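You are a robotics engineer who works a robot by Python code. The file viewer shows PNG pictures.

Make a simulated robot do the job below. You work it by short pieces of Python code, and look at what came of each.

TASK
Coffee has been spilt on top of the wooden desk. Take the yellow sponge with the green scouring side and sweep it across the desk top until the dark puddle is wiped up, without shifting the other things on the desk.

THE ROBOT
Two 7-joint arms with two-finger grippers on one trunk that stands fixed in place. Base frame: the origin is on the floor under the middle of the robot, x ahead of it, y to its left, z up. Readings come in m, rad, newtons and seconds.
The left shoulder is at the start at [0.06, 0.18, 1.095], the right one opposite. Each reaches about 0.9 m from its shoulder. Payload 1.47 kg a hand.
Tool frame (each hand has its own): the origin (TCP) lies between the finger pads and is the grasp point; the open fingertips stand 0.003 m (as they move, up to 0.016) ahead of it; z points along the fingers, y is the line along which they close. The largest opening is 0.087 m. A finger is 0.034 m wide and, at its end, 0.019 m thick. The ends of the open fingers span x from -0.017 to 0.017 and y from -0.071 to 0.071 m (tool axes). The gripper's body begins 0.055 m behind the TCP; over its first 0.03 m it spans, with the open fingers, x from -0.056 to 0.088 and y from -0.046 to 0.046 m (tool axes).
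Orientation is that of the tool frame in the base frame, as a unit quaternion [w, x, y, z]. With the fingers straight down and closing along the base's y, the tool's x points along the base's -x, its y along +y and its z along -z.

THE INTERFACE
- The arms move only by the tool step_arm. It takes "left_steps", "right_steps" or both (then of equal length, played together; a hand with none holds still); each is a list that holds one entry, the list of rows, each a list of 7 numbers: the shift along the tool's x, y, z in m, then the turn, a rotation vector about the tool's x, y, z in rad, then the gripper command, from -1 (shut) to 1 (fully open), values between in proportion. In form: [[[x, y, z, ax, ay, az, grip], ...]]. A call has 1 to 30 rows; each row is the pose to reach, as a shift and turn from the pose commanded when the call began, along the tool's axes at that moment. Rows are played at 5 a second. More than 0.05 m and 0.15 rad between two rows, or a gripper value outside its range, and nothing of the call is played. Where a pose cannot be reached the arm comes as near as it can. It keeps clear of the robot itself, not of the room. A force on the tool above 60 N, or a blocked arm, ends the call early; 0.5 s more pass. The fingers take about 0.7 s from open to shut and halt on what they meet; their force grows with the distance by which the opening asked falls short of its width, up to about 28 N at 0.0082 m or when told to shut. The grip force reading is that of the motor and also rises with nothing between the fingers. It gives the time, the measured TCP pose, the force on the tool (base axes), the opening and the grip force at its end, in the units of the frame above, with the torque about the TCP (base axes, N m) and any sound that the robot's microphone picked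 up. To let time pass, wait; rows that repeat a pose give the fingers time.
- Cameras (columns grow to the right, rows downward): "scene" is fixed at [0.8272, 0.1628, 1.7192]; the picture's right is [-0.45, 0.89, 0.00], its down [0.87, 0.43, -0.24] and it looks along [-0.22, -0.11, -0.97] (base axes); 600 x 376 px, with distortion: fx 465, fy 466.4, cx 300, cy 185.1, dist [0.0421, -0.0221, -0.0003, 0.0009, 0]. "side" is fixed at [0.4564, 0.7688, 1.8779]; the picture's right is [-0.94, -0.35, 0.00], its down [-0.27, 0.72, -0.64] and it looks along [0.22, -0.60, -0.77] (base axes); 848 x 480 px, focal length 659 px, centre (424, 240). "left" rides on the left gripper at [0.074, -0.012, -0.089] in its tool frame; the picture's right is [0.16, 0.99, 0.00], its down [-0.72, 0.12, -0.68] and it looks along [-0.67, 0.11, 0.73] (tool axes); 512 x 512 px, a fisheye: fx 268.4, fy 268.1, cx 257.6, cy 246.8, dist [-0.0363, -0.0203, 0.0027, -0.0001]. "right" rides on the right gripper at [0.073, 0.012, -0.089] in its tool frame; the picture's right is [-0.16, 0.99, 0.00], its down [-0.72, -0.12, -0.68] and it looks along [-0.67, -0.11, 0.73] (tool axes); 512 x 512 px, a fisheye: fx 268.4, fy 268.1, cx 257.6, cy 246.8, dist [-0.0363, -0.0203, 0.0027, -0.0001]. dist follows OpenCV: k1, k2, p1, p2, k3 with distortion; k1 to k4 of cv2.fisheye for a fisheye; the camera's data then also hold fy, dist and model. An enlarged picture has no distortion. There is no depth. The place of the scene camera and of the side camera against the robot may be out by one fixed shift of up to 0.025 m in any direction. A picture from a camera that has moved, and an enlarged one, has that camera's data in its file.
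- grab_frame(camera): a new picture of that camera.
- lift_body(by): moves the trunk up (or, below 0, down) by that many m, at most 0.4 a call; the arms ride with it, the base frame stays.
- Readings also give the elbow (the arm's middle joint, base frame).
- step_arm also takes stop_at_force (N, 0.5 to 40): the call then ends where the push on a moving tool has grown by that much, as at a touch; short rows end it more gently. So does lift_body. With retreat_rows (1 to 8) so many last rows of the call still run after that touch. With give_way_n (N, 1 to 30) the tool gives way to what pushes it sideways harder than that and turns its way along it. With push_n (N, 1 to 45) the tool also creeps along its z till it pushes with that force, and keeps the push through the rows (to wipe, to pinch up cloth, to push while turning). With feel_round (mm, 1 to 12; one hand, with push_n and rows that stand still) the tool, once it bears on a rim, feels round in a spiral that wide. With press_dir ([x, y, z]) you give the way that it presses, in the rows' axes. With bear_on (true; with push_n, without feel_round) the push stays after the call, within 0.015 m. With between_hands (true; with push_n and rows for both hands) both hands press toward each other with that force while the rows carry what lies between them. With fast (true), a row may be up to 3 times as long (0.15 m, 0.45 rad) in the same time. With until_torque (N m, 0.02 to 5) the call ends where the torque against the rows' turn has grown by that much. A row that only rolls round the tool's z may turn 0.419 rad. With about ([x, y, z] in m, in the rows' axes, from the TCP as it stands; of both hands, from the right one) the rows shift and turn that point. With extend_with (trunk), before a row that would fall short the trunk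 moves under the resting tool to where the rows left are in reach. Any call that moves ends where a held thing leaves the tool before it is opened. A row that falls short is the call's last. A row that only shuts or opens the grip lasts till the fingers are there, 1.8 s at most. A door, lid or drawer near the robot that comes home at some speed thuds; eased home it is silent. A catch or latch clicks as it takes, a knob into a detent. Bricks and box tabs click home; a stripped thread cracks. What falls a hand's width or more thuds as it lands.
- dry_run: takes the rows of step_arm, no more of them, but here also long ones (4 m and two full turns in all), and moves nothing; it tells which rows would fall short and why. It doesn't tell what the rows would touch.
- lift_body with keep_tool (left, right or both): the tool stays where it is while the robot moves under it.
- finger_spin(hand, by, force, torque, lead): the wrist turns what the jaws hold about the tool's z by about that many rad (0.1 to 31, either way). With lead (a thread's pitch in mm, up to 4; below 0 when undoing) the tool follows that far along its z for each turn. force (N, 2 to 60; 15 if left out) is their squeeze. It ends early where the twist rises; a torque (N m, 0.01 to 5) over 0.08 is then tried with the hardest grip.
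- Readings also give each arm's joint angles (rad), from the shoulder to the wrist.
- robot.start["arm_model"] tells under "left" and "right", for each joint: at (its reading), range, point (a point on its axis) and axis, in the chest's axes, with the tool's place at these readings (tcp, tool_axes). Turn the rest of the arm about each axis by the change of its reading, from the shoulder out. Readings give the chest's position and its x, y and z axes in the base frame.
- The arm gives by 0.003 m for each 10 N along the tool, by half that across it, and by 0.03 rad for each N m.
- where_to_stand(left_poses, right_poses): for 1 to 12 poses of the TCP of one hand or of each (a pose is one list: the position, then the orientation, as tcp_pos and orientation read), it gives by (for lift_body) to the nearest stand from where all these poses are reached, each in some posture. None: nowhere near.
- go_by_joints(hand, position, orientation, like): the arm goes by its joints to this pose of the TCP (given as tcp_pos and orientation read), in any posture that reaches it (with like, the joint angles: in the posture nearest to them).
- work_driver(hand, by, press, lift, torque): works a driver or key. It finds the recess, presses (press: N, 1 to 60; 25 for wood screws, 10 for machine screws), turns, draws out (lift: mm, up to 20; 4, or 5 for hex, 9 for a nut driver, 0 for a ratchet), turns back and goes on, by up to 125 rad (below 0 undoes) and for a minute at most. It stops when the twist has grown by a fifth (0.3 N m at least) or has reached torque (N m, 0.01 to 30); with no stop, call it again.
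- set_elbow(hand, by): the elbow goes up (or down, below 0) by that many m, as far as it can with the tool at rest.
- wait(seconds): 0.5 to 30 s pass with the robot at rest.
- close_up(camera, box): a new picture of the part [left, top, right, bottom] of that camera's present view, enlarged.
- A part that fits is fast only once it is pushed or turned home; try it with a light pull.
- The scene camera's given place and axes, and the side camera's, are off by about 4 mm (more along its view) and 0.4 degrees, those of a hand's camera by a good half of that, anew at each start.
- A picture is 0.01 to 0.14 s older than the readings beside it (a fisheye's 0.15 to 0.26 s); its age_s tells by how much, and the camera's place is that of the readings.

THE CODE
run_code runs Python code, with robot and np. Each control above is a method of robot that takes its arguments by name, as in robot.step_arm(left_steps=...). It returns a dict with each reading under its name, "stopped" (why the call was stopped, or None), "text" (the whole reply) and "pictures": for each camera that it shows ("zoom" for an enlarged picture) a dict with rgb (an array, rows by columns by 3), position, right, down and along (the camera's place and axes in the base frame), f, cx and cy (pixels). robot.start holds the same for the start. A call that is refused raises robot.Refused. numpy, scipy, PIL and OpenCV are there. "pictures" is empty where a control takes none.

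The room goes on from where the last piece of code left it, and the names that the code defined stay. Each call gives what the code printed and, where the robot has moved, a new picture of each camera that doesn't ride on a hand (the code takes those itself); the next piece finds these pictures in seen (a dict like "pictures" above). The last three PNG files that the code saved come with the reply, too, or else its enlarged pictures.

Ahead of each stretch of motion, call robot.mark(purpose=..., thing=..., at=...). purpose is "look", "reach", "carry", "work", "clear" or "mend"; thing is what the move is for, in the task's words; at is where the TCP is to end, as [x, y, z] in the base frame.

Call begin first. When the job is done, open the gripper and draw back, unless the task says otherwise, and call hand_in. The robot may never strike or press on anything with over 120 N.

Request:
begin()

```text
The code runs in /workdir/runs/start0.
time: 0.0
left_tcp_pos: [0.4416, 0.2903, 1.1693]
left_orientation: [0.0, -0.001, 1.0, 0.0]
left_force: [0.3, 0.2, -0.3]
left_torque: [0.02, 0.02, 0.03]
left_gripper_width: 0.087
left_grip_force: 0.0
left_joint angles: [0.089, 0.038, 0.058, 1.864, -0.372, 1.25, 0.089]
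left_elbow: [0.1123, 0.3094, 1.432]
right_tcp_pos: [0.573, -0.096, 1.1767]
right_orientation: [0.0, 0.0, 1.0, 0.0]
right_force: [0.5, -0.4, 0.4]
right_torque: [0.01, 0.01, 0.05]
right_gripper_width: 0.0871
right_grip_force: 0.2
right_joint angles: [-0.309, 0.51, 0.024, 1.384, -0.349, 1.377, 0.422]
right_elbow: [0.2616, -0.2208, 1.397]
trunk travel left (down, up): [-0.094, 0.136]
chest position: [0.0295, -0.0005, 1.0949]
chest axes: [[1.0, 0.0, 0.0], [0.0, 1.0, 0.0], [0.0, 0.0, 1.0]]
at 0 s; pictures: scene, side
```

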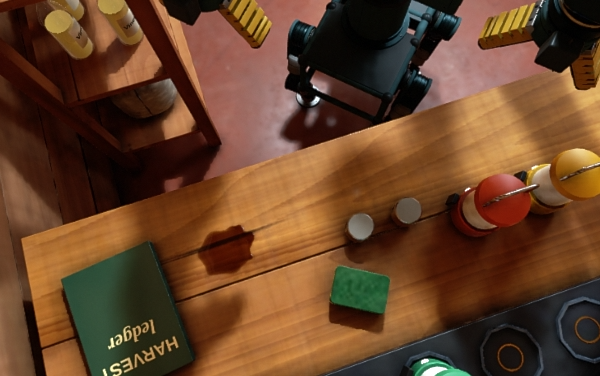

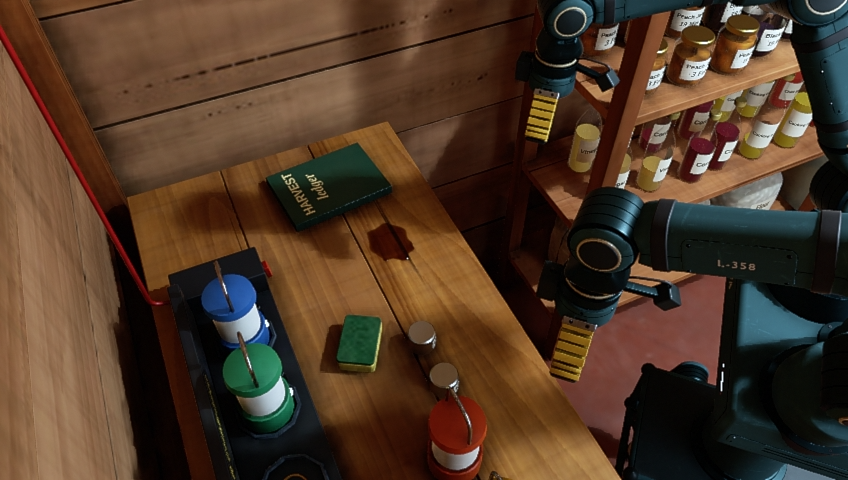

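```python
print(robot.start.keys())
for k,v in robot.start['pictures'].items():
    print(k,{a:b for a,b in v.items() if a!='rgb'})
from PIL import Image
z1=robot.close_up(camera='scene',box=[310,235,410,335])
z2=robot.close_up(camera='side',box=[310,295,410,395])
z3=robot.close_up(camera='scene',box=[150,185,290,325])
for i,z in enumerate([z1,z2,z3]):
    p=z['pictures']['zoom'];print({a:b for a,b in p.items() if a!='rgb'},p['rgb'].shape)
    Image.fromarray(p['rgb']).save(f'z{i}.png')
print(robot.start['arm_model'])
```

```text
dict_keys(['stopped', 'text', 'time', 'left_tcp_pos', 'left_orientation', 'left_force', 'left_torque', 'left_gripper_width', 'left_grip_force', 'left_joint angles', 'left_elbow', 'right_tcp_pos', 'right_orientation', 'right_force', 'right_torque', 'right_gripper_width', 'right_grip_force', 'right_joint angles', 'right_elbow', 'trunk travel left (down, up)', 'chest position', 'chest axes', 'pictures', 'arm_model'])
scene {'position': array([0.8272, 0.1628, 1.7192]), 'right': array([-0.4473,  0.8944,  0.    ]), 'down': array([ 0.8675,  0.4339, -0.2435]), 'along': array([-0.2178, -0.1089, -0.9699]), 'f': 465.0, 'cx': 300.0, 'cy': 185.1, 'fy': 466.4, 'dist': array([ 0.0421, -0.0221, -0.0003,  0.0009,  0.    ]), 'model': 'radial', 'age_s': 0.083}
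right {'position': array([ 0.4988, -0.0822,  1.2636]), 'right': array([ 1.567e-01,  9.876e-01, -1.000e-04]), 'down': array([ 0.7247, -0.115 ,  0.6793]), 'along': array([ 0.6709, -0.1066, -0.7339]), 'f': 268.4, 'cx': 257.6, 'cy': 246.8, 'fy': 268.1, 'dist': array([-0.0363, -0.0203,  0.0027, -0.0001]), 'model': 'fisheye', 'age_s': 0.176}
left {'position': array([0.3688, 0.2791, 1.2578]), 'right': array([-1.580e-01,  9.874e-01, -4.000e-04]), 'down': array([0.723 , 0.116 , 0.6811]), 'along': array([ 0.6725,  0.1073, -0.7323]), 'f': 268.4, 'cx': 257.6, 'cy': 246.8, 'fy': 268.1, 'dist': array([-0.0363, -0.0203,  0.0027, -0.0001]), 'model': 'fisheye', 'age_s': 0.202}
side {'position': array([0.4564, 0.7688, 1.8779]), 'right': array([-0.9369, -0.3495,  0.    ]), 'down': array([-0.2678,  0.7177, -0.6428]), 'along': array([ 0.2247, -0.6022, -0.7661]), 'f': 659.4, 'cx': 424.0, 'cy': 240.0, 'age_s': 0.067}
{'position': array([0.8272, 0.1628, 1.7192]), 'right': array([-0.4473,  0.8944,  0.    ]), 'down': array([ 0.8675,  0.4339, -0.2435]), 'along': array([-0.2178, -0.1089, -0.9699]), 'f': 1764.1, 'cx': 73.0, 'cy': -188.4, 'age_s': 0.083} (377, 600, 3)
{'position': array([0.4564, 0.7688, 1.8779]), 'right': array([-0.9369, -0.3495,  0.    ]), 'down': array([-0.2678,  0.7177, -0.6428]), 'along': array([ 0.2247, -0.6022, -0.7661]), 'f': 3165.1, 'cx': 731.2, 'cy': -264.0, 'age_s': 0.067} (480, 848, 3)
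{'position': array([0.8272, 0.1628, 1.7192]), 'right': array([-0.4473,  0.8944,  0.    ]), 'down': array([ 0.8675,  0.4339, -0.2435]), 'along': array([-0.2178, -0.1089, -0.9699]), 'f': 1258.6, 'cx': 515.8, 'cy': 0.1, 'age_s': 0.083} (377, 600, 3)
{'left': {'at': [0.08849, 0.03787, 0.05707, 1.86419, -0.37245, 1.24913, 0.08919], 'range': [[-2.25147, 2.25147], [-1.46608, 2.05949], [-2.56563, 2.56563], [0.03491, 2.56563], [-2.86234, 2.86234], [-2.00713, 2.00713], [-3.00197, 3.00197]], 'point': [[0.03, 0.1229, -0.1556], [0.03, 0.1797, 0.0], [0.0341, 0.2175, 0.1024], [0.0812, 0.3062, 0.3396], [0.195, 0.3097, 0.3388], [0.411, 0.2905, 0.2668], [0.411, 0.2905, 0.1968]], 'axis': [[0.0, 0.3429, 0.9394], [-0.0884, 0.9357, -0.3416], [-0.0376, -0.3458, -0.9376], [-0.0314, 0.9382, -0.3448], [-0.9452, 0.0843, 0.3154], [0.089, 0.996, 0.0006], [-0.0008, -0.0005, 1.0]], 'slides': [False, False, False, False, False, False, False], 'tcp': [0.4111, 0.2906, 0.0744], 'tool_axes': [[-1.0, -0.0001, -0.0008], [-0.0001, 1.0, 0.0005], [0.0008, 0.0005, -1.0]]}, 'right': {'at': [-0.3098, 0.50999, 0.02426, 1.3844, -0.34872, 1.37776, 0.42167], 'range': [[-2.25147, 2.25147], [-1.46608, 2.05949], [-2.56563, 2.56563], [0.03491, 2.56563], [-2.86234, 2.86234], [-2.00713, 2.00713], [-3.00197, 3.00197]], 'point': [[0.03, -0.1229, -0.1556], [0.03, -0.1797, 0.0], [0.0808, -0.1971, 0.0951], [0.2301, -0.2213, 0.3035], [0.3378, -0.187, 0.3175], [0.5424, -0.0952, 0.2737], [0.5424, -0.0952, 0.2037]], 'axis': [[0.0, 0.3429, -0.9394], [-0.3048, 0.8947, 0.3266], [0.4649, -0.1595, 0.8709], [-0.3249, 0.8843, 0.3354], [0.8955, 0.4017, -0.1918], [-0.4093, 0.9124, 0.0], [0.0001, 0.0, -1.0]], 'slides': [False, False, False, False, False, False, False], 'tcp': [0.5425, -0.0952, 0.0813], 'tool_axes': [[-1.0, 0.0, -0.0001], [0.0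, 1.0, 0.0], [0.0001, 0.0, -1.0]]}}
at 0 s; pictures: z0.png, z1.png, z2.png
```

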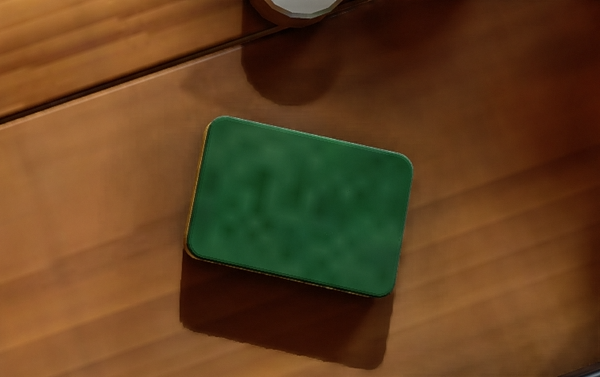

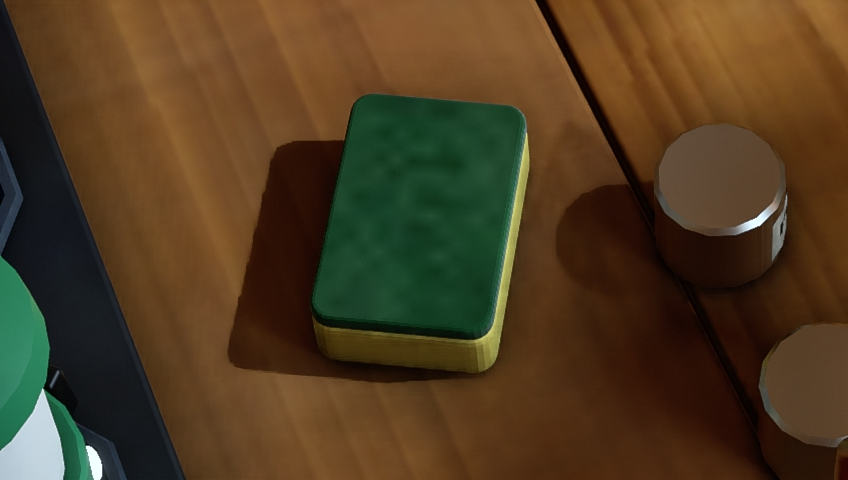

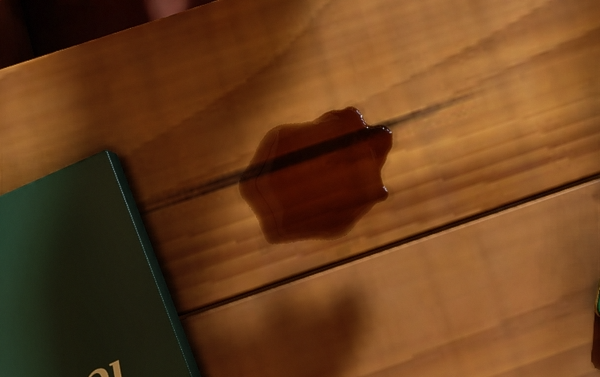

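```python
import cv2
def ray(p,u,v):
    fy=p.get('fy',p['f'])
    K=np.array([[p['f'],0,p['cx']],[0,fy,p['cy']],[0,0,1.]])
    pt=np.array([[[u,v]]],float)
    if p.get('model')=='fisheye':
        x,y=cv2.fisheye.undistortPoints(pt,K,np.array(p['dist']))[0,0]
    elif p.get('model')=='radial':
        x,y=cv2.undistortPoints(pt,K,np.array(p['dist']))[0,0]
    else:
        x,y=(u-p['cx'])/p['f'],(v-p['cy'])/fy
    d=x*np.array(p['right'])+y*np.array(p['down'])+np.array(p['along'])
    return np.array(p['position']),d/np.linalg.norm(d)
def tri(*rs):
    A=np.zeros((3,3));b=np.zeros(3)
    for o,d in rs:
        M=np.eye(3)-np.outer(d,d);A+=M;b+=M@o
    X=np.linalg.solve(A,b)
    return X,[float(np.linalg.norm(np.cross(X-o,d))) for o,d in rs]
def onz(r,z):
    o,d=r;return o+d*(z-o[2])/d[2]
def proj(p,X):
    X=np.array(X,float)-p['position'];c=np.array([X@p['right'],X@p['down'],X@p['along']])
    fy=p.get('fy',p['f'])
    K=np.array([[p['f'],0,p['cx']],[0,fy,p['cy']],[0,0,1.]])
    if p.get('model')=='fisheye':
        return cv2.fisheye.projectPoints(c.reshape(1,1,3),np.zeros(3),np.zeros(3),K,np.array(p['dist']))[0][0,0]
    return cv2.projectPoints(c.reshape(1,1,3),np.zeros(3),np.zeros(3),K,np.array(p.get('dist',np.zeros(5))))[0][0,0]
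np.set_printoptions(precision=4,suppress=True)
A=z1['pictures']['zoom'];B=z2['pictures']['zoom'];C=z3['pictures']['zoom']
# virtual sharp corners
ca=[(210,113),(416,155),(392,299),(185,255)]
cb=[(528,107),(354,92),(311,323),(491,337)]
for a,b in zip([ca[0],ca[3],ca[2],ca[1]],cb):
    print(tri(ray(A,*a),ray(B,*b)))
S=robot.start['pictures']
print('desk corner',tri(ray(S['scene'],21,237),ray(S['side'],388,122)))
print('book',tri(ray(S['scene'],150,240),ray(S['side'],392,185)))
print('book',tri(ray(S['scene'],61,279),ray(S['side'],357,142)))
print('puddle',tri(ray(S['scene'],227,250),ray(S['side'],390,241)))
for k in ['left','right']:
    Image.fromarray(S[k]['rgb']).resize((1024,1024),Image.LANCZOS).save(k+'.png')
z4=robot.close_up(camera='side',box=[340,195,440,295]);D=z4['pictures']['zoom'];Image.fromarray(D['rgb']).save('z4.png')
```

```text
(array([0.7465, 0.1929, 0.9041]), [0.00396675110600276, 0.0039667511060025185])
(array([0.8084, 0.2099, 0.905 ]), [0.004002932440975197, 0.004002932440975142])
(array([0.7836, 0.3008, 0.9014]), [0.0034835680987530698, 0.003483568098752962])
(array([0.7217, 0.2847, 0.9039]), [0.004009284058129453, 0.004009284058129302])
desk corner (array([ 0.9538, -0.3378,  0.8697]), [0.005829586240065619, 0.005829586240065778])
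book (array([ 0.8534, -0.1169,  0.9031]), [0.004350949744577262, 0.0043509497445769945])
book (array([ 0.9792, -0.2204,  0.896 ]), [0.0050009047890752925, 0.005000904789075373])
puddle (array([0.808 , 0.0072, 0.8795]), [0.004151887619744934, 0.004151887619744985])
at 0 s; pictures: left.png, right.png, z4.png
```

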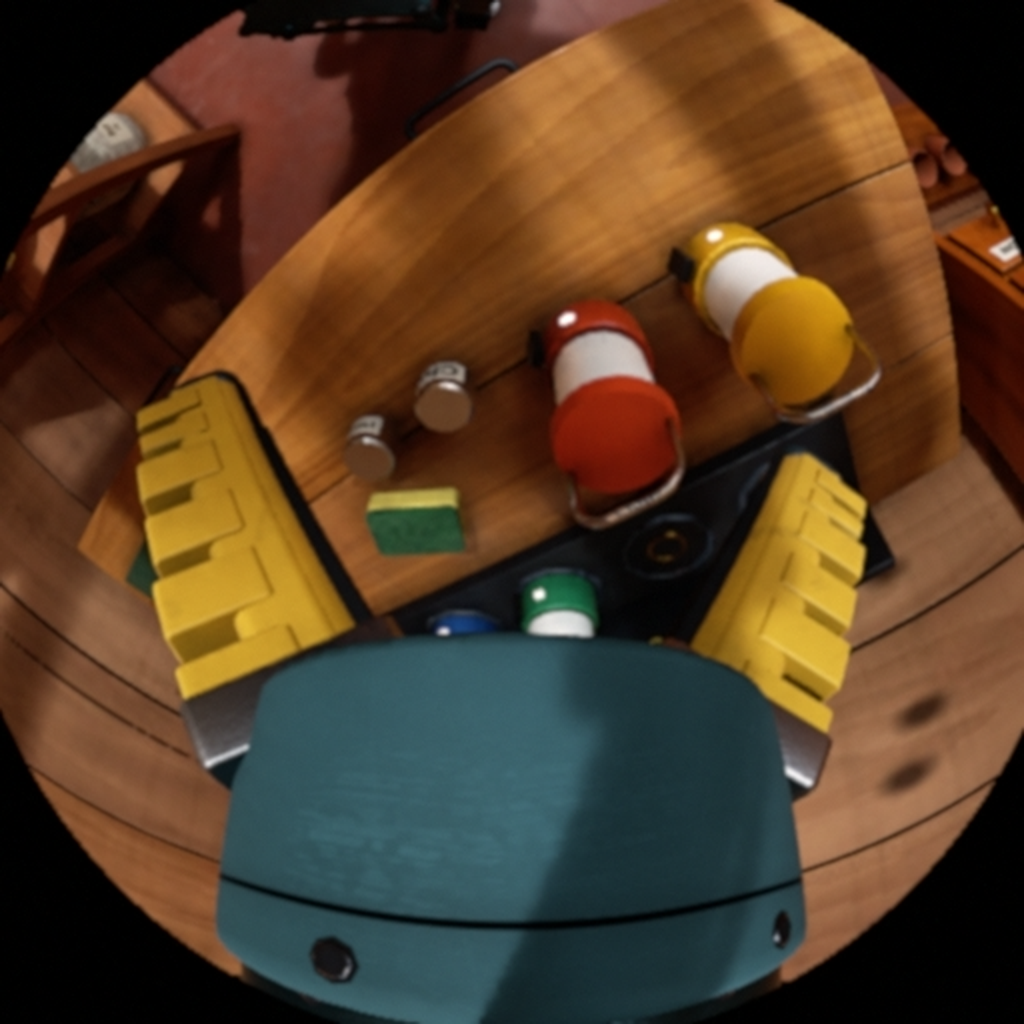

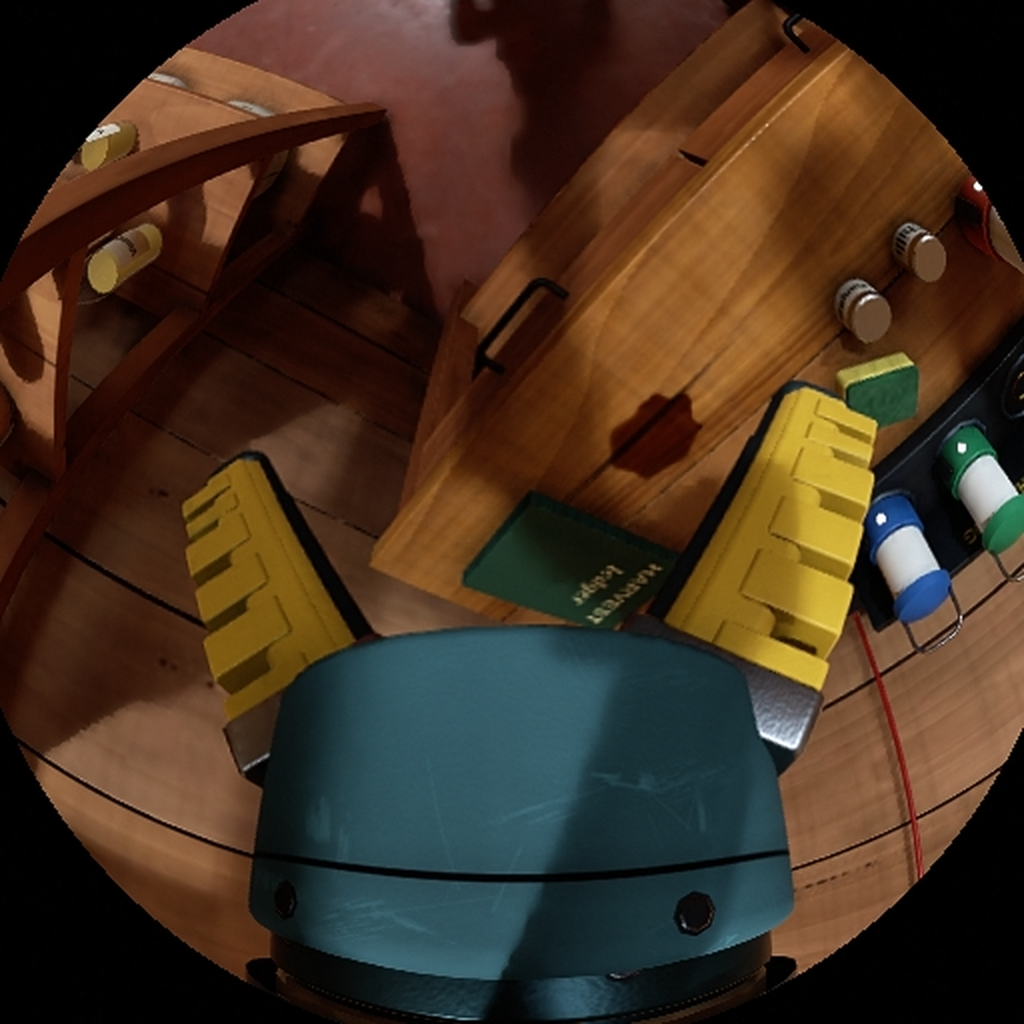

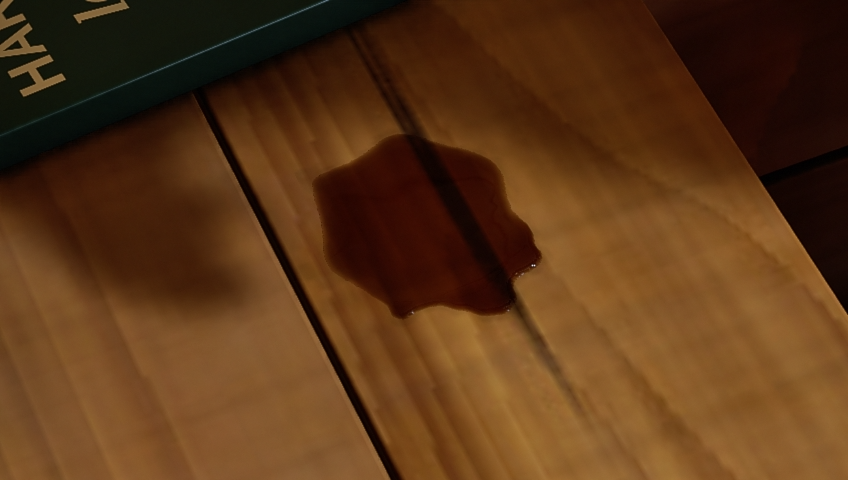

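```python
E=robot.close_up(camera='left',box=[155,170,275,290])['pictures']['zoom']
F=robot.close_up(camera='right',box=[385,100,505,220])['pictures']['zoom']
G=robot.close_up(camera='right',box=[260,160,380,280])['pictures']['zoom']
for n,p in zip('EFG',[E,F,G]):
    print({a:b for a,b in p.items() if a!='rgb'},p['rgb'].shape)
    Image.fromarray(p['rgb']).save(n+'.png')
```

```text
{'position': array([0.3688, 0.2791, 1.2578]), 'right': array([-0.158 ,  0.9874, -0.0004]), 'down': array([0.723 , 0.116 , 0.6811]), 'along': array([ 0.6725,  0.1073, -0.7323]), 'f': 1052.2, 'cx': 440.9, 'cy': 330.2, 'age_s': 0.202} (512, 512, 3)
{'position': array([ 0.4988, -0.0822,  1.2636]), 'right': array([ 0.1567,  0.9876, -0.0001]), 'down': array([ 0.7247, -0.115 ,  0.6793]), 'along': array([ 0.6709, -0.1066, -0.7339]), 'f': 251.6, 'cx': -27.8, 'cy': 539.4, 'age_s': 0.176} (512, 512, 3)
{'position': array([ 0.4988, -0.0822,  1.2636]), 'right': array([ 0.1567,  0.9876, -0.0001]), 'down': array([ 0.7247, -0.115 ,  0.6793]), 'along': array([ 0.6709, -0.1066, -0.7339]), 'f': 1003.8, 'cx': -9.4, 'cy': 372.9, 'age_s': 0.176} (512, 512, 3)
at 0 s; pictures: E.png, F.png, G.png
```

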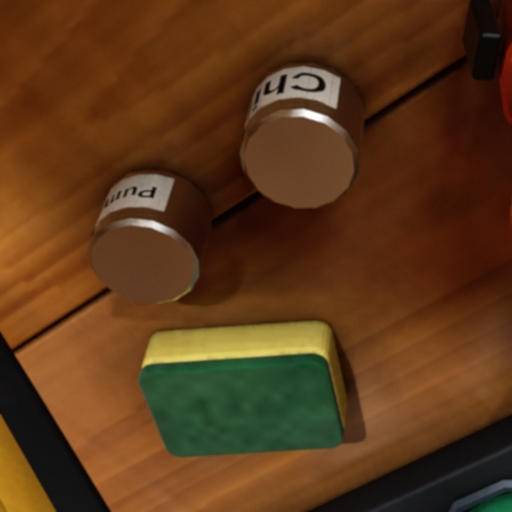

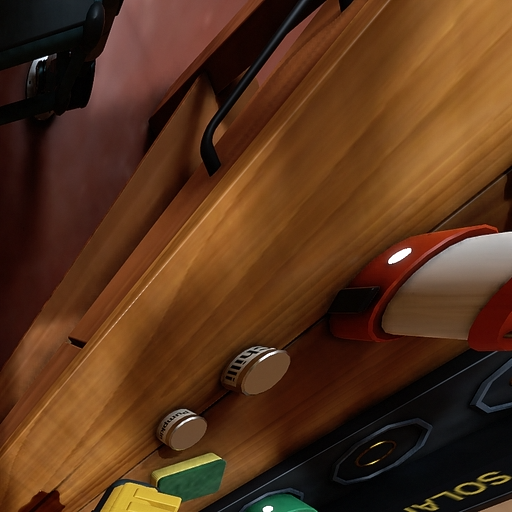

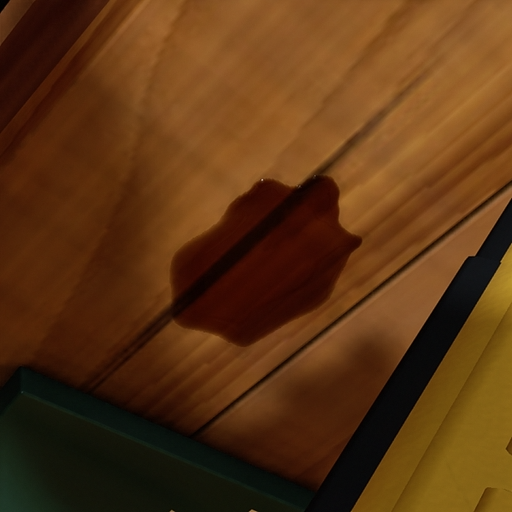

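```python
from scipy.optimize import least_squares
from scipy.spatial.transform import Rotation as Rot
L=S['left'];R=S['right'];SC=S['scene'];SD=S['side']
def h(u,v): return ((u+.5)/2-.5,(v+.5)/2-.5)
obs={
 'jar1':[('left',E,(145,262)),('right',F,(188,432.5)),('scene',SC,(360,226)),('side',B,(720,177))],
 'jar2':[('left',E,(300,162)),('right',F,(266,372.5)),('scene',SC,(408,210)),('side',SD,(444,375))],
 's0':[('left',E,(135,367)),('scene',A,ca[0]),('side',B,cb[0])],
 's1':[('left',E,(326,354)),('scene',A,ca[1]),('side',B,cb[3]),('right',F,(227,458))],
 's2':[('left',E,(346,447)),('scene',A,ca[2]),('side',B,cb[2]),('right',F,(219,491))],
 's3':[('left',E,(169,458)),('scene',A,ca[3]),('side',B,cb[1])],
 'p1':[('right',G,(361,242)),('scene',C,(387,194)),('side',D,(402,318))],
 'p2':[('right',G,(244,346)),('scene',C,(270,242)),('side',D,(314,184))],
 'p3':[('right',G,(263,179)),('scene',C,(354,107)),('side',D,(541,260))],
 'p4':[('right',G,(173,312)),('scene',C,(241,179)),('side',D,(414,136))],
 'desk':[('right',R,h(372,558)),('scene',SC,(21,237)),('side',SD,(388,122)),('left',L,h(78,548))],
 'book':[('right',G,(20,391)),('scene',C,(108,150)),('side',SD,(392,185))],
}
for k,o in obs.items():
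    hr=[ray(p,*uv) for c,p,uv in o if c in('left','right')]
    fr=[ray(p,*uv) for c,p,uv in o if c not in('left','right')]
    print(k,tri(*fr),tri(*hr) if len(hr)>1 else '')
cams=['left','right','scene','side'];names=list(obs)
X0=np.array([tri(*[ray(p,*uv) for c,p,uv in obs[k]])[0] for k in names])
def fit(obs,X0):
  names=list(obs)
  rays={k:[(c,)+ray(p,*uv) for c,p,uv in obs[k]] for k in names}
  def res(x):
    sh=x[:3];cp=x[3:27].reshape(4,6);X=x[27:].reshape(-1,3);r=list(sh/0.015)
    for i,c in enumerate(cams):
        s=0.6 if i<2 else 1
        r+=list(cp[i,:3]/(0.003*s))+list(cp[i,3:]/(0.005*s))
    for j,k in enumerate(names):
        for c,o,d in rays[k]:
            i=cams.index(c);o2=o+cp[i,:3]+(sh if i>1 else 0);d2=Rot.from_rotvec(cp[i,3:]).apply(d)
            v=X[j]-o2;v/=np.linalg.norm(v);r+=list((v-d2)/0.0015)
    zs=[X[names.index(k)][2] for k in ['p1','p2','p3','p4','desk']];r+=list((np.array(zs)-np.mean(zs))/0.001)
    zs=[X[names.index(k)][2] for k in ['s0','s1','s2','s3']];r+=list((np.array(zs)-np.mean(zs))/0.001)
    return np.array(r)
  return least_squares(res,np.r_[np.zeros(27),X0.ravel()],loss='soft_l1')
sol=fit(obs,X0)
print(sol.cost,sol.x[:3],sol.x[3:27].reshape(4,6))
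P=dict(zip(names,sol.x[27:].reshape(-1,3)))
for k in P:print(k,P[k])
```

```text
jar1 (array([0.6683, 0.2011, 0.9126]), [0.0040380989538814464, 0.004038098953881346]) (array([0.6753, 0.1974, 0.9018]), [0.0005541859713824461, 0.0005541859713826563])
jar2 (array([0.6051, 0.2648, 0.9122]), [0.0044343790263208505, 0.0044343790263208305]) (array([0.6129, 0.2606, 0.9021]), [0.00027236842855934024, 0.00027236842855922017])
s0 (array([0.7465, 0.1929, 0.9041]), [0.00396675110600276, 0.0039667511060025185]) 
s1 (array([0.7217, 0.2847, 0.9039]), [0.004009284058129453, 0.004009284058129302]) (array([0.7303, 0.2803, 0.8916]), [0.0005676155543527793, 0.0005676155543524778])
s2 (array([0.7836, 0.3008, 0.9014]), [0.0034835680987530698, 0.003483568098752962]) (array([0.7923, 0.2961, 0.8944]), [0.0007088141988229504, 0.0007088141988228477])
s3 (array([0.8084, 0.2099, 0.905 ]), [0.004002932440975197, 0.004002932440975142]) 
p1 (array([0.7986, 0.0532, 0.8738]), [0.00437674924717563, 0.004376749247175736]) 
p2 (array([ 0.8612, -0.0016,  0.8713]), [0.004553747033536451, 0.004553747033536148]) 
p3 (array([0.7569, 0.0059, 0.8747]), [0.0042756356944495585, 0.004275635694449438]) 
p4 (array([ 0.8328, -0.0396,  0.8726]), [0.0035012646074978936, 0.003501264607498139]) 
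desk (array([ 0.9538, -0.3378,  0.8697]), [0.005829586240065619, 0.005829586240065778]) (array([ 0.9349, -0.3184,  0.8743]), [0.004904932255233206, 0.004904932255232938])
book (array([ 0.8552, -0.1196,  0.8996]), [0.0037558183244846325, 0.003755818324484611]) 
24.41112100447051 [ 0.0093 -0.0054 -0.0138] [[ 0.0002 -0.0005 -0.0011  0.0008  0.0019  0.0006]
 [-0.0003  0.0006  0.0014 -0.0078 -0.0018  0.0013]
 [ 0.0014 -0.0006 -0.0011  0.004  -0.0015 -0.0032]
 [-0.001   0.0004  0.0006 -0.001   0.0009 -0.0034]]
jar1 [0.6766 0.1971 0.8987]
jar2 [0.6137 0.2605 0.8988]
s0 [0.7545 0.188  0.8893]
s1 [0.7307 0.28   0.8895]
s2 [0.7935 0.2962 0.8907]
s3 [0.8177 0.2043 0.8908]
p1 [0.808  0.0489 0.8625]
p2 [ 0.8692 -0.0058  0.8619]
p3 [0.7657 0.0012 0.8621]
p4 [ 0.8405 -0.0428  0.8618]
desk [ 0.9572 -0.3362  0.8614]
book [ 0.8633 -0.1259  0.8843]
at 0 s; pictures: none, as the robot has not moved
```

```python
cp=sol.x[3:27].reshape(4,6);sh=sol.x[:3]
def corr(p,c):
    i=cams.index(c);q=dict(p);Rr=Rot.from_rotvec(cp[i,3:])
    q['position']=np.array(p['position'])+cp[i,:3]+(sh if i>1 else 0)
    for k in ['right','down','along']:q[k]=Rr.apply(np.array(p[k]))
    return q
def projn(p,X):
    X=np.array(X,float).reshape(-1,3)-p['position'];c=np.stack([X@p['right'],X@p['down'],X@p['along']],1)
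    K=np.array([[p['f'],0,p['cx']],[0,p.get('fy',p['f']),p['cy']],[0,0,1.]])
    if p.get('model')=='fisheye':
        return cv2.fisheye.projectPoints(c.reshape(-1,1,3),np.zeros(3),np.zeros(3),K,np.array(p['dist']))[0][:,0]
    x=c[:,0]/c[:,2];y=c[:,1]/c[:,2]
    if 'dist' in p:
        k1,k2,p1,p2,k3=p['dist'];r2=x*x+y*y;f=1+k1*r2+k2*r2*r2
        x,y=x*f+2*p1*x*y+p2*(r2+2*x*x),y*f+p1*(r2+2*y*y)+2*p2*x*y
    return np.stack([K[0,0]*x+K[0,2],K[1,1]*y+K[1,2]],1)
def topdown(p,z,x0,x1,y0,y1,s=1000,grid=0.05):
    xs=np.arange(x1,x0,-1/s);ys=np.arange(y1,y0,-1/s)
    XX,YY=np.meshgrid(xs,ys,indexing='ij')
    uv=projn(p,np.stack([XX.ravel(),YY.ravel(),np.full(XX.size,z)],1)).astype(np.float32)
    im=cv2.remap(np.ascontiguousarray(p['rgb']),uv[:,0].reshape(XX.shape),uv[:,1].reshape(XX.shape),cv2.INTER_CUBIC)
    if grid:
        ov=im.copy()
        for x in np.arange(np.ceil(x0/grid)*grid,x1,grid):
            r=int(round((x1-x)*s));cv2.line(ov,(0,r),(im.shape[1],r),(255,255,255),1)
        for y in np.arange(np.ceil(y0/grid)*grid,y1,grid):
            c=int(round((y1-y)*s));cv2.line(ov,(c,0),(c,im.shape[0]),(255,255,255),1)
        im=cv2.addWeighted(im,.8,ov,.2,0)
        for x in np.arange(np.ceil(x0/grid)*grid,x1,grid):
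            cv2.putText(im,f'{x:.2f}',(2,int((x1-x)*s)),0,.4,(255,255,255))
        for y in np.arange(np.ceil(y0/grid)*grid,y1,grid):
            cv2.putText(im,f'{y:.2f}',(int((y1-y)*s),12),0,.4,(255,255,255))
    return im
Image.fromarray(np.vstack([topdown(corr(SC,'scene'),0.861,.45,1.1,-.3,.7),topdown(corr(SD,'side'),0.861,.45,1.1,-.3,.7)])).save('map.png')
H1=robot.close_up(camera='side',box=[500,175,720,395])['pictures']['zoom'];Image.fromarray(H1['rgb']).save('H1.png')
H2=robot.close_up(camera='side',box=[490,0,640,150])['pictures']['zoom'];Image.fromarray(H2['rgb']).save('H2.png')
cSC,cSD,cL,cR=corr(SC,'scene'),corr(SD,'side'),corr(L,'left'),corr(R,'right')
print('red top',tri(ray(cSC,503,199),ray(cSD,458,421),ray(cL,*h(615,436))))
print('red handle',tri(ray(cSC,522,191),ray(cSD,461,403),ray(cL,*h(634,508))))
print('green top',tri(ray(cSD,252,369),ray(cR,*h(1008,524))))
print('blue top',tri(ray(cSD,228,296),ray(cR,*h(923,597))))
```

```text
red top (array([0.5569, 0.3718, 0.9898]), [0.0018648909036989131, 0.0023039674507580087, 0.0021328797873088876])
red handle (array([0.557 , 0.3737, 1.0519]), [0.0020464792893284114, 0.0019991691961731783, 0.0005467897365568888])
green top (array([0.86  , 0.4075, 1.0102]), [0.001976393638872177, 0.001976393638872088])
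blue top (array([0.9598, 0.308 , 1.011 ]), [0.002366969405994724, 0.0023669694059946784])
at 0 s; pictures: map.png, H1.png, H2.png
```

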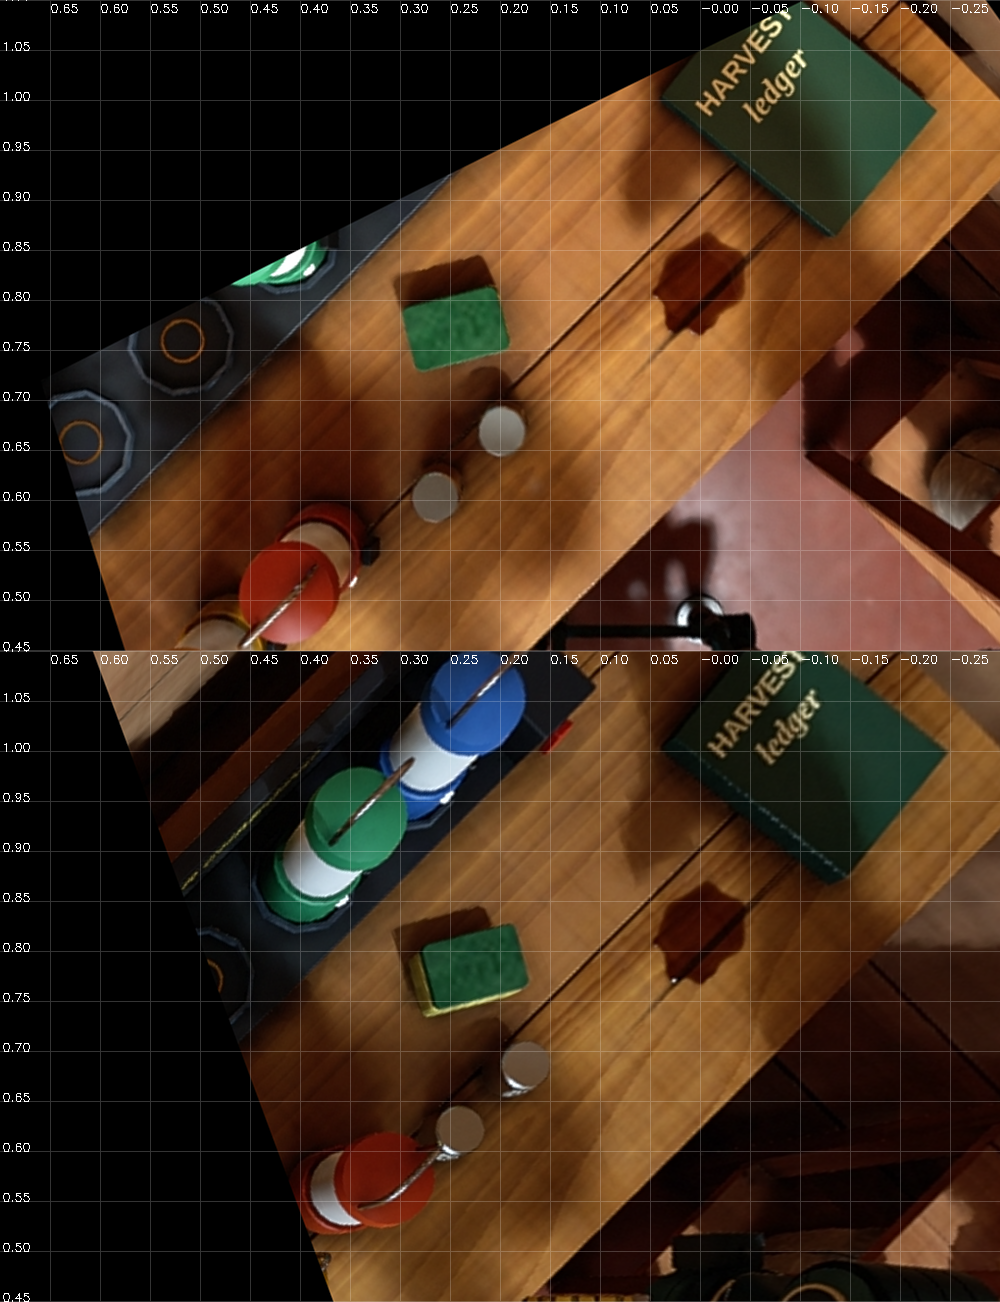

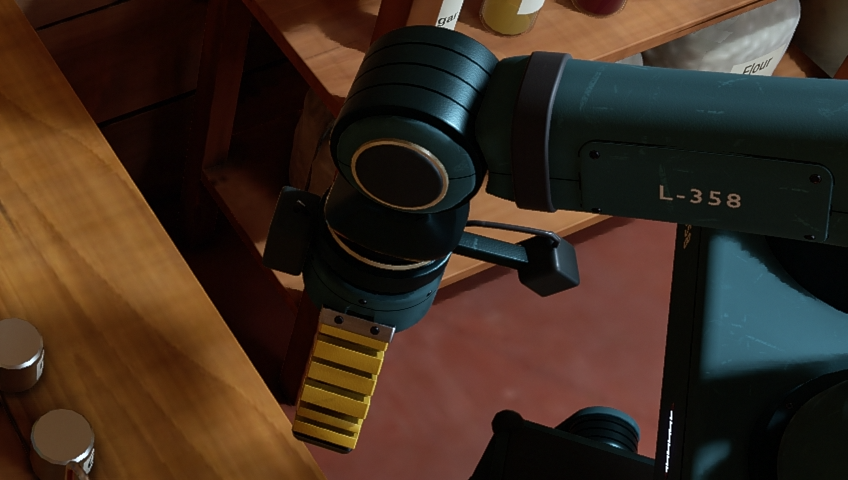

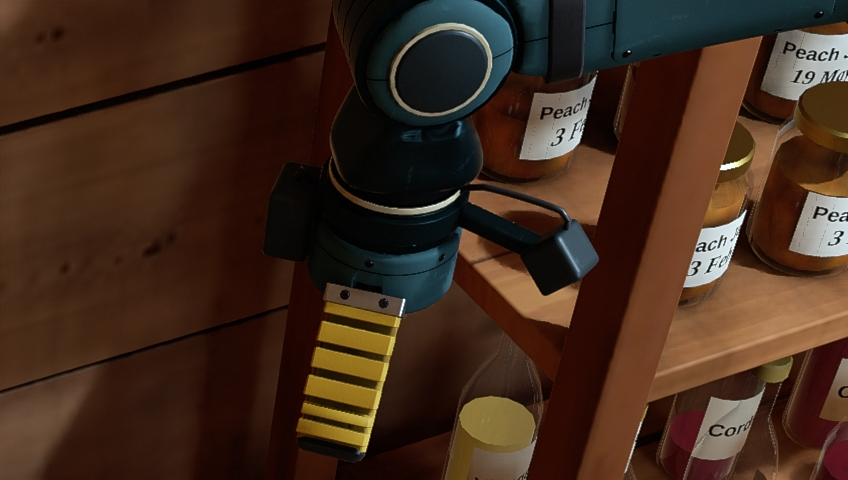

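```python
ZD=0.861
def ori(head,pitch,roll=0):
    # fingers lean toward heading by pitch; roll about the level heading axis
    return Rot.from_euler('z',head,degrees=True)*Rot.from_euler('x',roll,degrees=True)*Rot.from_euler('y',180-pitch,degrees=True)
def q2R(q): return Rot.from_quat([q[1],q[2],q[3],q[0]])
def R2q(r): x,y,z,w=r.as_quat(); return [w,x,y,z]
cur_p=np.array(robot.start['left_tcp_pos']);cur_R=q2R(robot.start['left_orientation'])
def rows_of(poses,p0=None,R0=None):
    p0=cur_p if p0 is None else p0;R0=cur_R if R0 is None else R0
    return [[*map(float,R0.inv().apply(np.array(p)-p0)),*map(float,(R0.inv()*r).as_rotvec()),float(g)] for p,r,g in poses]
SH=np.array([0.0595,0.1792,1.0949])
def wrist(p,r): return np.array(p)-0.1924*r.apply([0,0,1])
sc=np.mean([P['s%d'%i] for i in range(4)],0);print(sc)
lg=(P['s1']-P['s0']+P['s2']-P['s3'])/2;st=(P['s3']-P['s0']+P['s2']-P['s1'])/2
print(np.linalg.norm(lg),np.linalg.norm(st),np.degrees(np.arctan2(lg[1],lg[0])),np.degrees(np.arctan2(st[1],st[0])))
for p,r in [([.771,.2536,.884],ori(-75.5,35,0)),([.771,.2536,.884],ori(-71.5,35,0)),([.771,.2536,.884],ori(-67.5,35,0)),([.771,.2536,.884],ori(-67.5,35,2.5)),([.771,.2536,.884],ori(-67.5,35,5)),
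            ([.78,0,.884],ori(-13,35)),([.79,0,.884],ori(-13,35)),([.81,0,.884],ori(-13,35)),([.83,0,.884],ori(-13,35)),([.84,0,.884],ori(-13,35)),([.85,0,.884],ori(-13,35))]:
    w=wrist(p,r);d=robot.dry_run(left_steps=[rows_of([(p,r,1)])])
    print(p,w,round(np.linalg.norm(w-SH),4),d['text'])
print(d.keys())
J1=robot.close_up(camera='side',box=[410,375,510,475])['pictures']['zoom'];Image.fromarray(J1['rgb']).save('J1.png')
J2=robot.close_up(camera='scene',box=[450,150,550,250])['pictures']['zoom'];Image.fromarray(J2['rgb']).save('J2.png')
```

```text
[0.7741 0.2421 0.8901]
0.09499379230159033 0.06510231560618905 104.62448574617294 14.497681736652963
[0.771, 0.2536, 0.884] [0.7434 0.3604 1.0416] 0.7095 left hand would fall short: row 1 (row 1: the arm is stretched; short by 0.005 m and 0.017 rad; no clear posture reaches the last pose from here; it does with the tool turned by [0.436, -0.209, 0.209] rad about the base axes; with extend_with the robot looks for a place from which the rows are in reach)
[0.771, 0.2536, 0.884] [0.736  0.3583 1.0416] 0.7018 every row is in reach
[0.771, 0.2536, 0.884] [0.7288 0.3556 1.0416] 0.6942 every row is in reach
[0.771, 0.2536, 0.884] [0.7224 0.3529 1.0415] 0.6874 every row is in reach
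[0.771, 0.2536, 0.884] [0.7161 0.3503 1.041 ] 0.6806 every row is in reach
[0.78, 0, 0.884] [0.6725 0.0248 1.0416] 0.6344 every row is in reach
[0.79, 0, 0.884] [0.6825 0.0248 1.0416] 0.644 every row is in reach
[0.81, 0, 0.884] [0.7025 0.0248 1.0416] 0.6634 every row is in reach
[0.83, 0, 0.884] [0.7225 0.0248 1.0416] 0.6828 every row is in reach
[0.84, 0, 0.884] [0.7325 0.0248 1.0416] 0.6925 every row is in reach
[0.85, 0, 0.884] [0.7425 0.0248 1.0416] 0.7022 every row is in reach
dict_keys(['stopped', 'text', 'every row is in reach', 'pictures'])
at 0 s; pictures: scene, side, J1.png, J2.png
```

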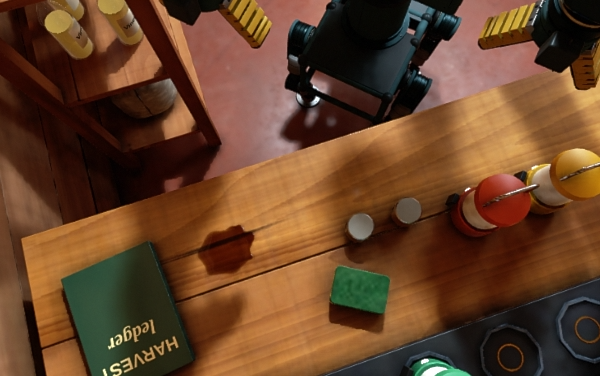

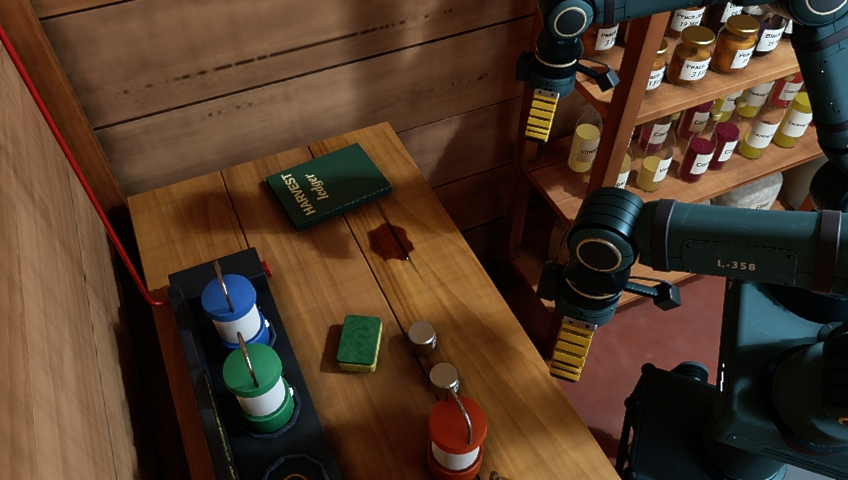

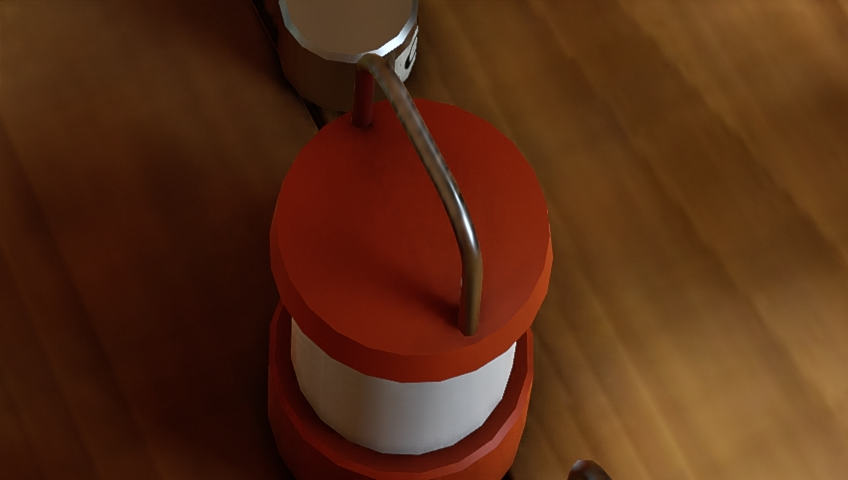

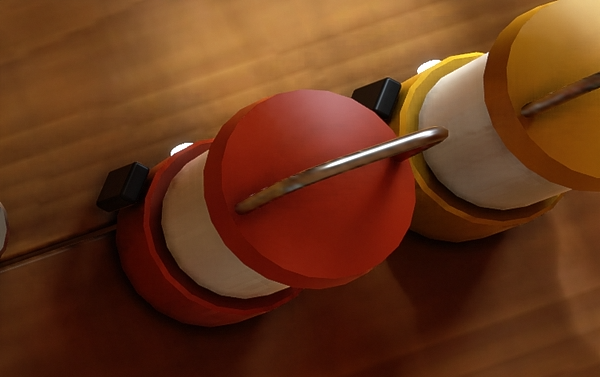

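```python
cJ1,cJ2=corr(J1,'side'),corr(J2,'scene')
ha=tri(ray(cJ1,361,124),ray(cJ2,241,207));hb=tri(ray(cJ1,468,331),ray(cJ2,396,156));print(ha,hb)
hd=(ha[0]-hb[0]);hd[2]=0;hl=np.linalg.norm(hd)/2;hd/=2*hl;hc=(ha[0]+hb[0])/2;nrm=np.array([-hd[1],hd[0],0])
HP=[]
for uv in [(572,480),(577,512),(590,523),(608,520),(634,508),(665,490),(680,470),(679,445)]:
    o,d=ray(cL,*h(*uv));X=o+d*((hc-o)@nrm)/(d@nrm);HP.append(X);print(X,(X-hc)@hd)
HP=np.array(HP)
M=robot.start['arm_model']['left']
def fk(q,chest=np.array([0.0295,-0.0005,1.0949])):
    Rm=Rot.identity();t=np.zeros(3);pts=[];axs=[]
    for i in range(7):
        p=np.array(M['point'][i]);a=np.array(M['axis'][i])
        pts.append(Rm.apply(p)+t+chest);axs.append(Rm.apply(a))
        r=Rot.from_rotvec(a*(q[i]-M['at'][i]))
        t=t+Rm.apply(p-r.apply(p));Rm=Rm*r
    return Rm.apply(M['tcp'])+t+chest,Rm*Rot.from_matrix(np.array(M['tool_axes']).T),np.array(pts),np.array(axs)
def swiv(pts):
    s,e,w=pts[1],pts[3],pts[5];u=(w-s)/np.linalg.norm(w-s);up=np.array([0,0,1.])-u[2]*u;up/=np.linalg.norm(up);lf=np.cross(up,u)
    return np.degrees(np.arctan2((e-s)@lf,(e-s)@up))
print('swivel now',swiv(fk(M['at'])[2]))
def ik(p,r,sw,dz=0,q0=None):
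    ch=np.array([0.0305,-0.0005,1.0949+dz])
    def f(q):
        a,b,pts,_=fk(q,ch);return np.r_[(a-p)*10,(b*r.inv()).as_rotvec(),np.radians(swiv(pts)-sw)*.3]
    lo,hi=np.array(M['range']).T
    s=least_squares(f,[0.2,1.2,0,0.7,0,1,-1] if q0 is None else q0,bounds=(lo,hi));return s.x,s.cost,fk(s.x,ch)
def clear_forearm(pts,axs):
    w=pts[5];a=axs[4]
    seg=w+np.linspace(0,.33,67)[:,None]*a
    return np.min(np.linalg.norm(seg[:,None]-HP[None],axis=2))-0.04-0.003
for pitch,off in [(35,.012),(33,.006),(30,.012)]:
  for dz in [0,.05]:
    for sw in [-20,0,20,45,70]:
        p=np.r_[sc[:2]+off*lg[:2]/.095,.884]
        q,c,(a,b,pts,axs)=ik(p,ori(-67.5,pitch,3),sw,dz)
        print(pitch,off,dz,sw,q.round(2),round(c,6),'reach',round(np.linalg.norm(pts[5]-pts[1]),3),'clr',round(clear_forearm(pts,axs),3))
```

```text
(array([0.582 , 0.349 , 0.9963]), [5.8165527485544484e-05, 5.816552748536642e-05]) (array([0.5329, 0.3987, 0.9956]), [0.00018317601350055504, 0.0001831760135003477])
[0.5822 0.3488 1.0046] 0.03520581877364513
[0.5816 0.3493 1.0336] 0.03438141675661472
[0.5764 0.3546 1.0468] 0.02700569220848107
[0.5685 0.3625 1.0509] 0.015834498708183344
[0.557  0.3742 1.0512] -0.0005527241723154095
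[0.5432 0.3882 1.0491] -0.020214418017649522
[0.5351 0.3964 1.0402] -0.03172471916095496
[0.5321 0.3995 1.021 ] -0.03609770630770277
swivel now 24.545326628507983
35 0.012 0 -20 [ 0.06  1.31 -0.72  0.68  1.04  1.19 -1.84] 0.0 reach 0.685 clr 0.031
35 0.012 0 0 [ 0.16  1.25 -0.36  0.68  0.68  1.1  -1.76] 0.0 reach 0.685 clr 0.023
35 0.012 0 20 [ 0.27  1.23  0.01  0.68  0.3   1.05 -1.64] 0.0 reach 0.685 clr 0.013
35 0.012 0 45 [ 0.41  1.26  0.47  0.68 -0.2   1.04 -1.46] 0.0 reach 0.685 clr -0.002
35 0.012 0 70 [ 0.52  1.35  0.91  0.68 -0.69  1.1  -1.31] 0.0 reach 0.685 clr -0.023
35 0.012 0.05 -20 [ 0.11  1.4  -0.7   0.6   1.06  1.16 -1.86] 0.0 reach 0.691 clr 0.033
35 0.012 0.05 0 [ 0.19  1.35 -0.35  0.6   0.69  1.08 -1.78] 0.0 reach 0.691 clr 0.026
35 0.012 0.05 20 [ 0.29  1.34  0.01  0.6   0.31  1.03 -1.67] 0.0 reach 0.691 clr 0.018
35 0.012 0.05 45 [ 0.42  1.37  0.46  0.6  -0.19  1.02 -1.52] 0.0 reach 0.691 clr 0.004
35 0.012 0.05 70 [ 0.52  1.44  0.89  0.6  -0.68  1.07 -1.38] 0.0 reach 0.691 clr -0.014
33 0.006 0 -20 [ 0.04  1.31 -0.72  0.67  1.01  1.18 -1.81] 0.0 reach 0.686 clr 0.04
33 0.006 0 0 [ 0.14  1.25 -0.36  0.67  0.64  1.09 -1.72] 0.0 reach 0.686 clr 0.031
33 0.006 0 20 [ 0.25  1.23  0.01  0.67  0.25  1.04 -1.6 ] 0.0 reach 0.686 clr 0.02
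33 0.006 0 45 [ 0.39  1.27  0.47  0.67 -0.24  1.04 -1.43] 0.0 reach 0.686 clr 0.003
33 0.006 0 70 [ 0.5   1.35  0.91  0.67 -0.73  1.11 -1.28] 0.0 reach 0.686 clr -0.019
33 0.006 0.05 -20 [ 0.09  1.4  -0.7   0.6   1.02  1.15 -1.82] 0.0 reach 0.691 clr 0.042
33 0.006 0.05 0 [ 0.18  1.35 -0.35  0.6   0.65  1.07 -1.74] 0.0 reach 0.691 clr 0.034
33 0.006 0.05 20 [ 0.28  1.34  0.01  0.6   0.26  1.02 -1.63] 0.0 reach 0.691 clr 0.025
33 0.006 0.05 45 [ 0.4   1.37  0.46  0.6  -0.23  1.02 -1.48] 0.0 reach 0.691 clr 0.009
33 0.006 0.05 70 [ 0.5   1.44  0.89  0.6  -0.72  1.08 -1.34] 0.0 reach 0.691 clr -0.009
30 0.012 0 -20 [ 0.04  1.31 -0.72  0.67  0.95  1.18 -1.78] 0.0 reach 0.686 clr 0.044
30 0.012 0 0 [ 0.13  1.25 -0.36  0.67  0.58  1.09 -1.68] 0.0 reach 0.686 clr 0.035
30 0.012 0 20 [ 0.25  1.23  0.01  0.67  0.19  1.05 -1.56] 0.0 reach 0.686 clr 0.024
30 0.012 0 45 [ 0.39  1.26  0.47  0.67 -0.3   1.06 -1.39] 0.0 reach 0.686 clr 0.007
30 0.012 0 70 [ 0.5   1.35  0.91  0.67 -0.78  1.13 -1.25] 0.0 reach 0.686 clr -0.014
30 0.012 0.05 -20 [ 0.08  1.4  -0.7   0.6   0.96  1.14 -1.79] 0.0 reach 0.691 clr 0.046
30 0.012 0.05 0 [ 0.17  1.35 -0.35  0.6   0.59  1.06 -1.71] 0.0 reach 0.691 clr 0.039
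30 0.012 0.05 20 [ 0.27  1.33  0.01  0.6   0.2   1.02 -1.59] 0.0 reach 0.691 clr 0.029
30 0.012 0.05 45 [ 0.39  1.36  0.46  0.6  -0.3   1.03 -1.44] 0.0 reach 0.691 clr 0.014
30 0.012 0.05 70 [ 0.49  1.44  0.89  0.6  -0.78  1.1  -1.31] 0.0 reach 0.691 clr -0.004
at 0 s; pictures: none, as the robot has not moved
```

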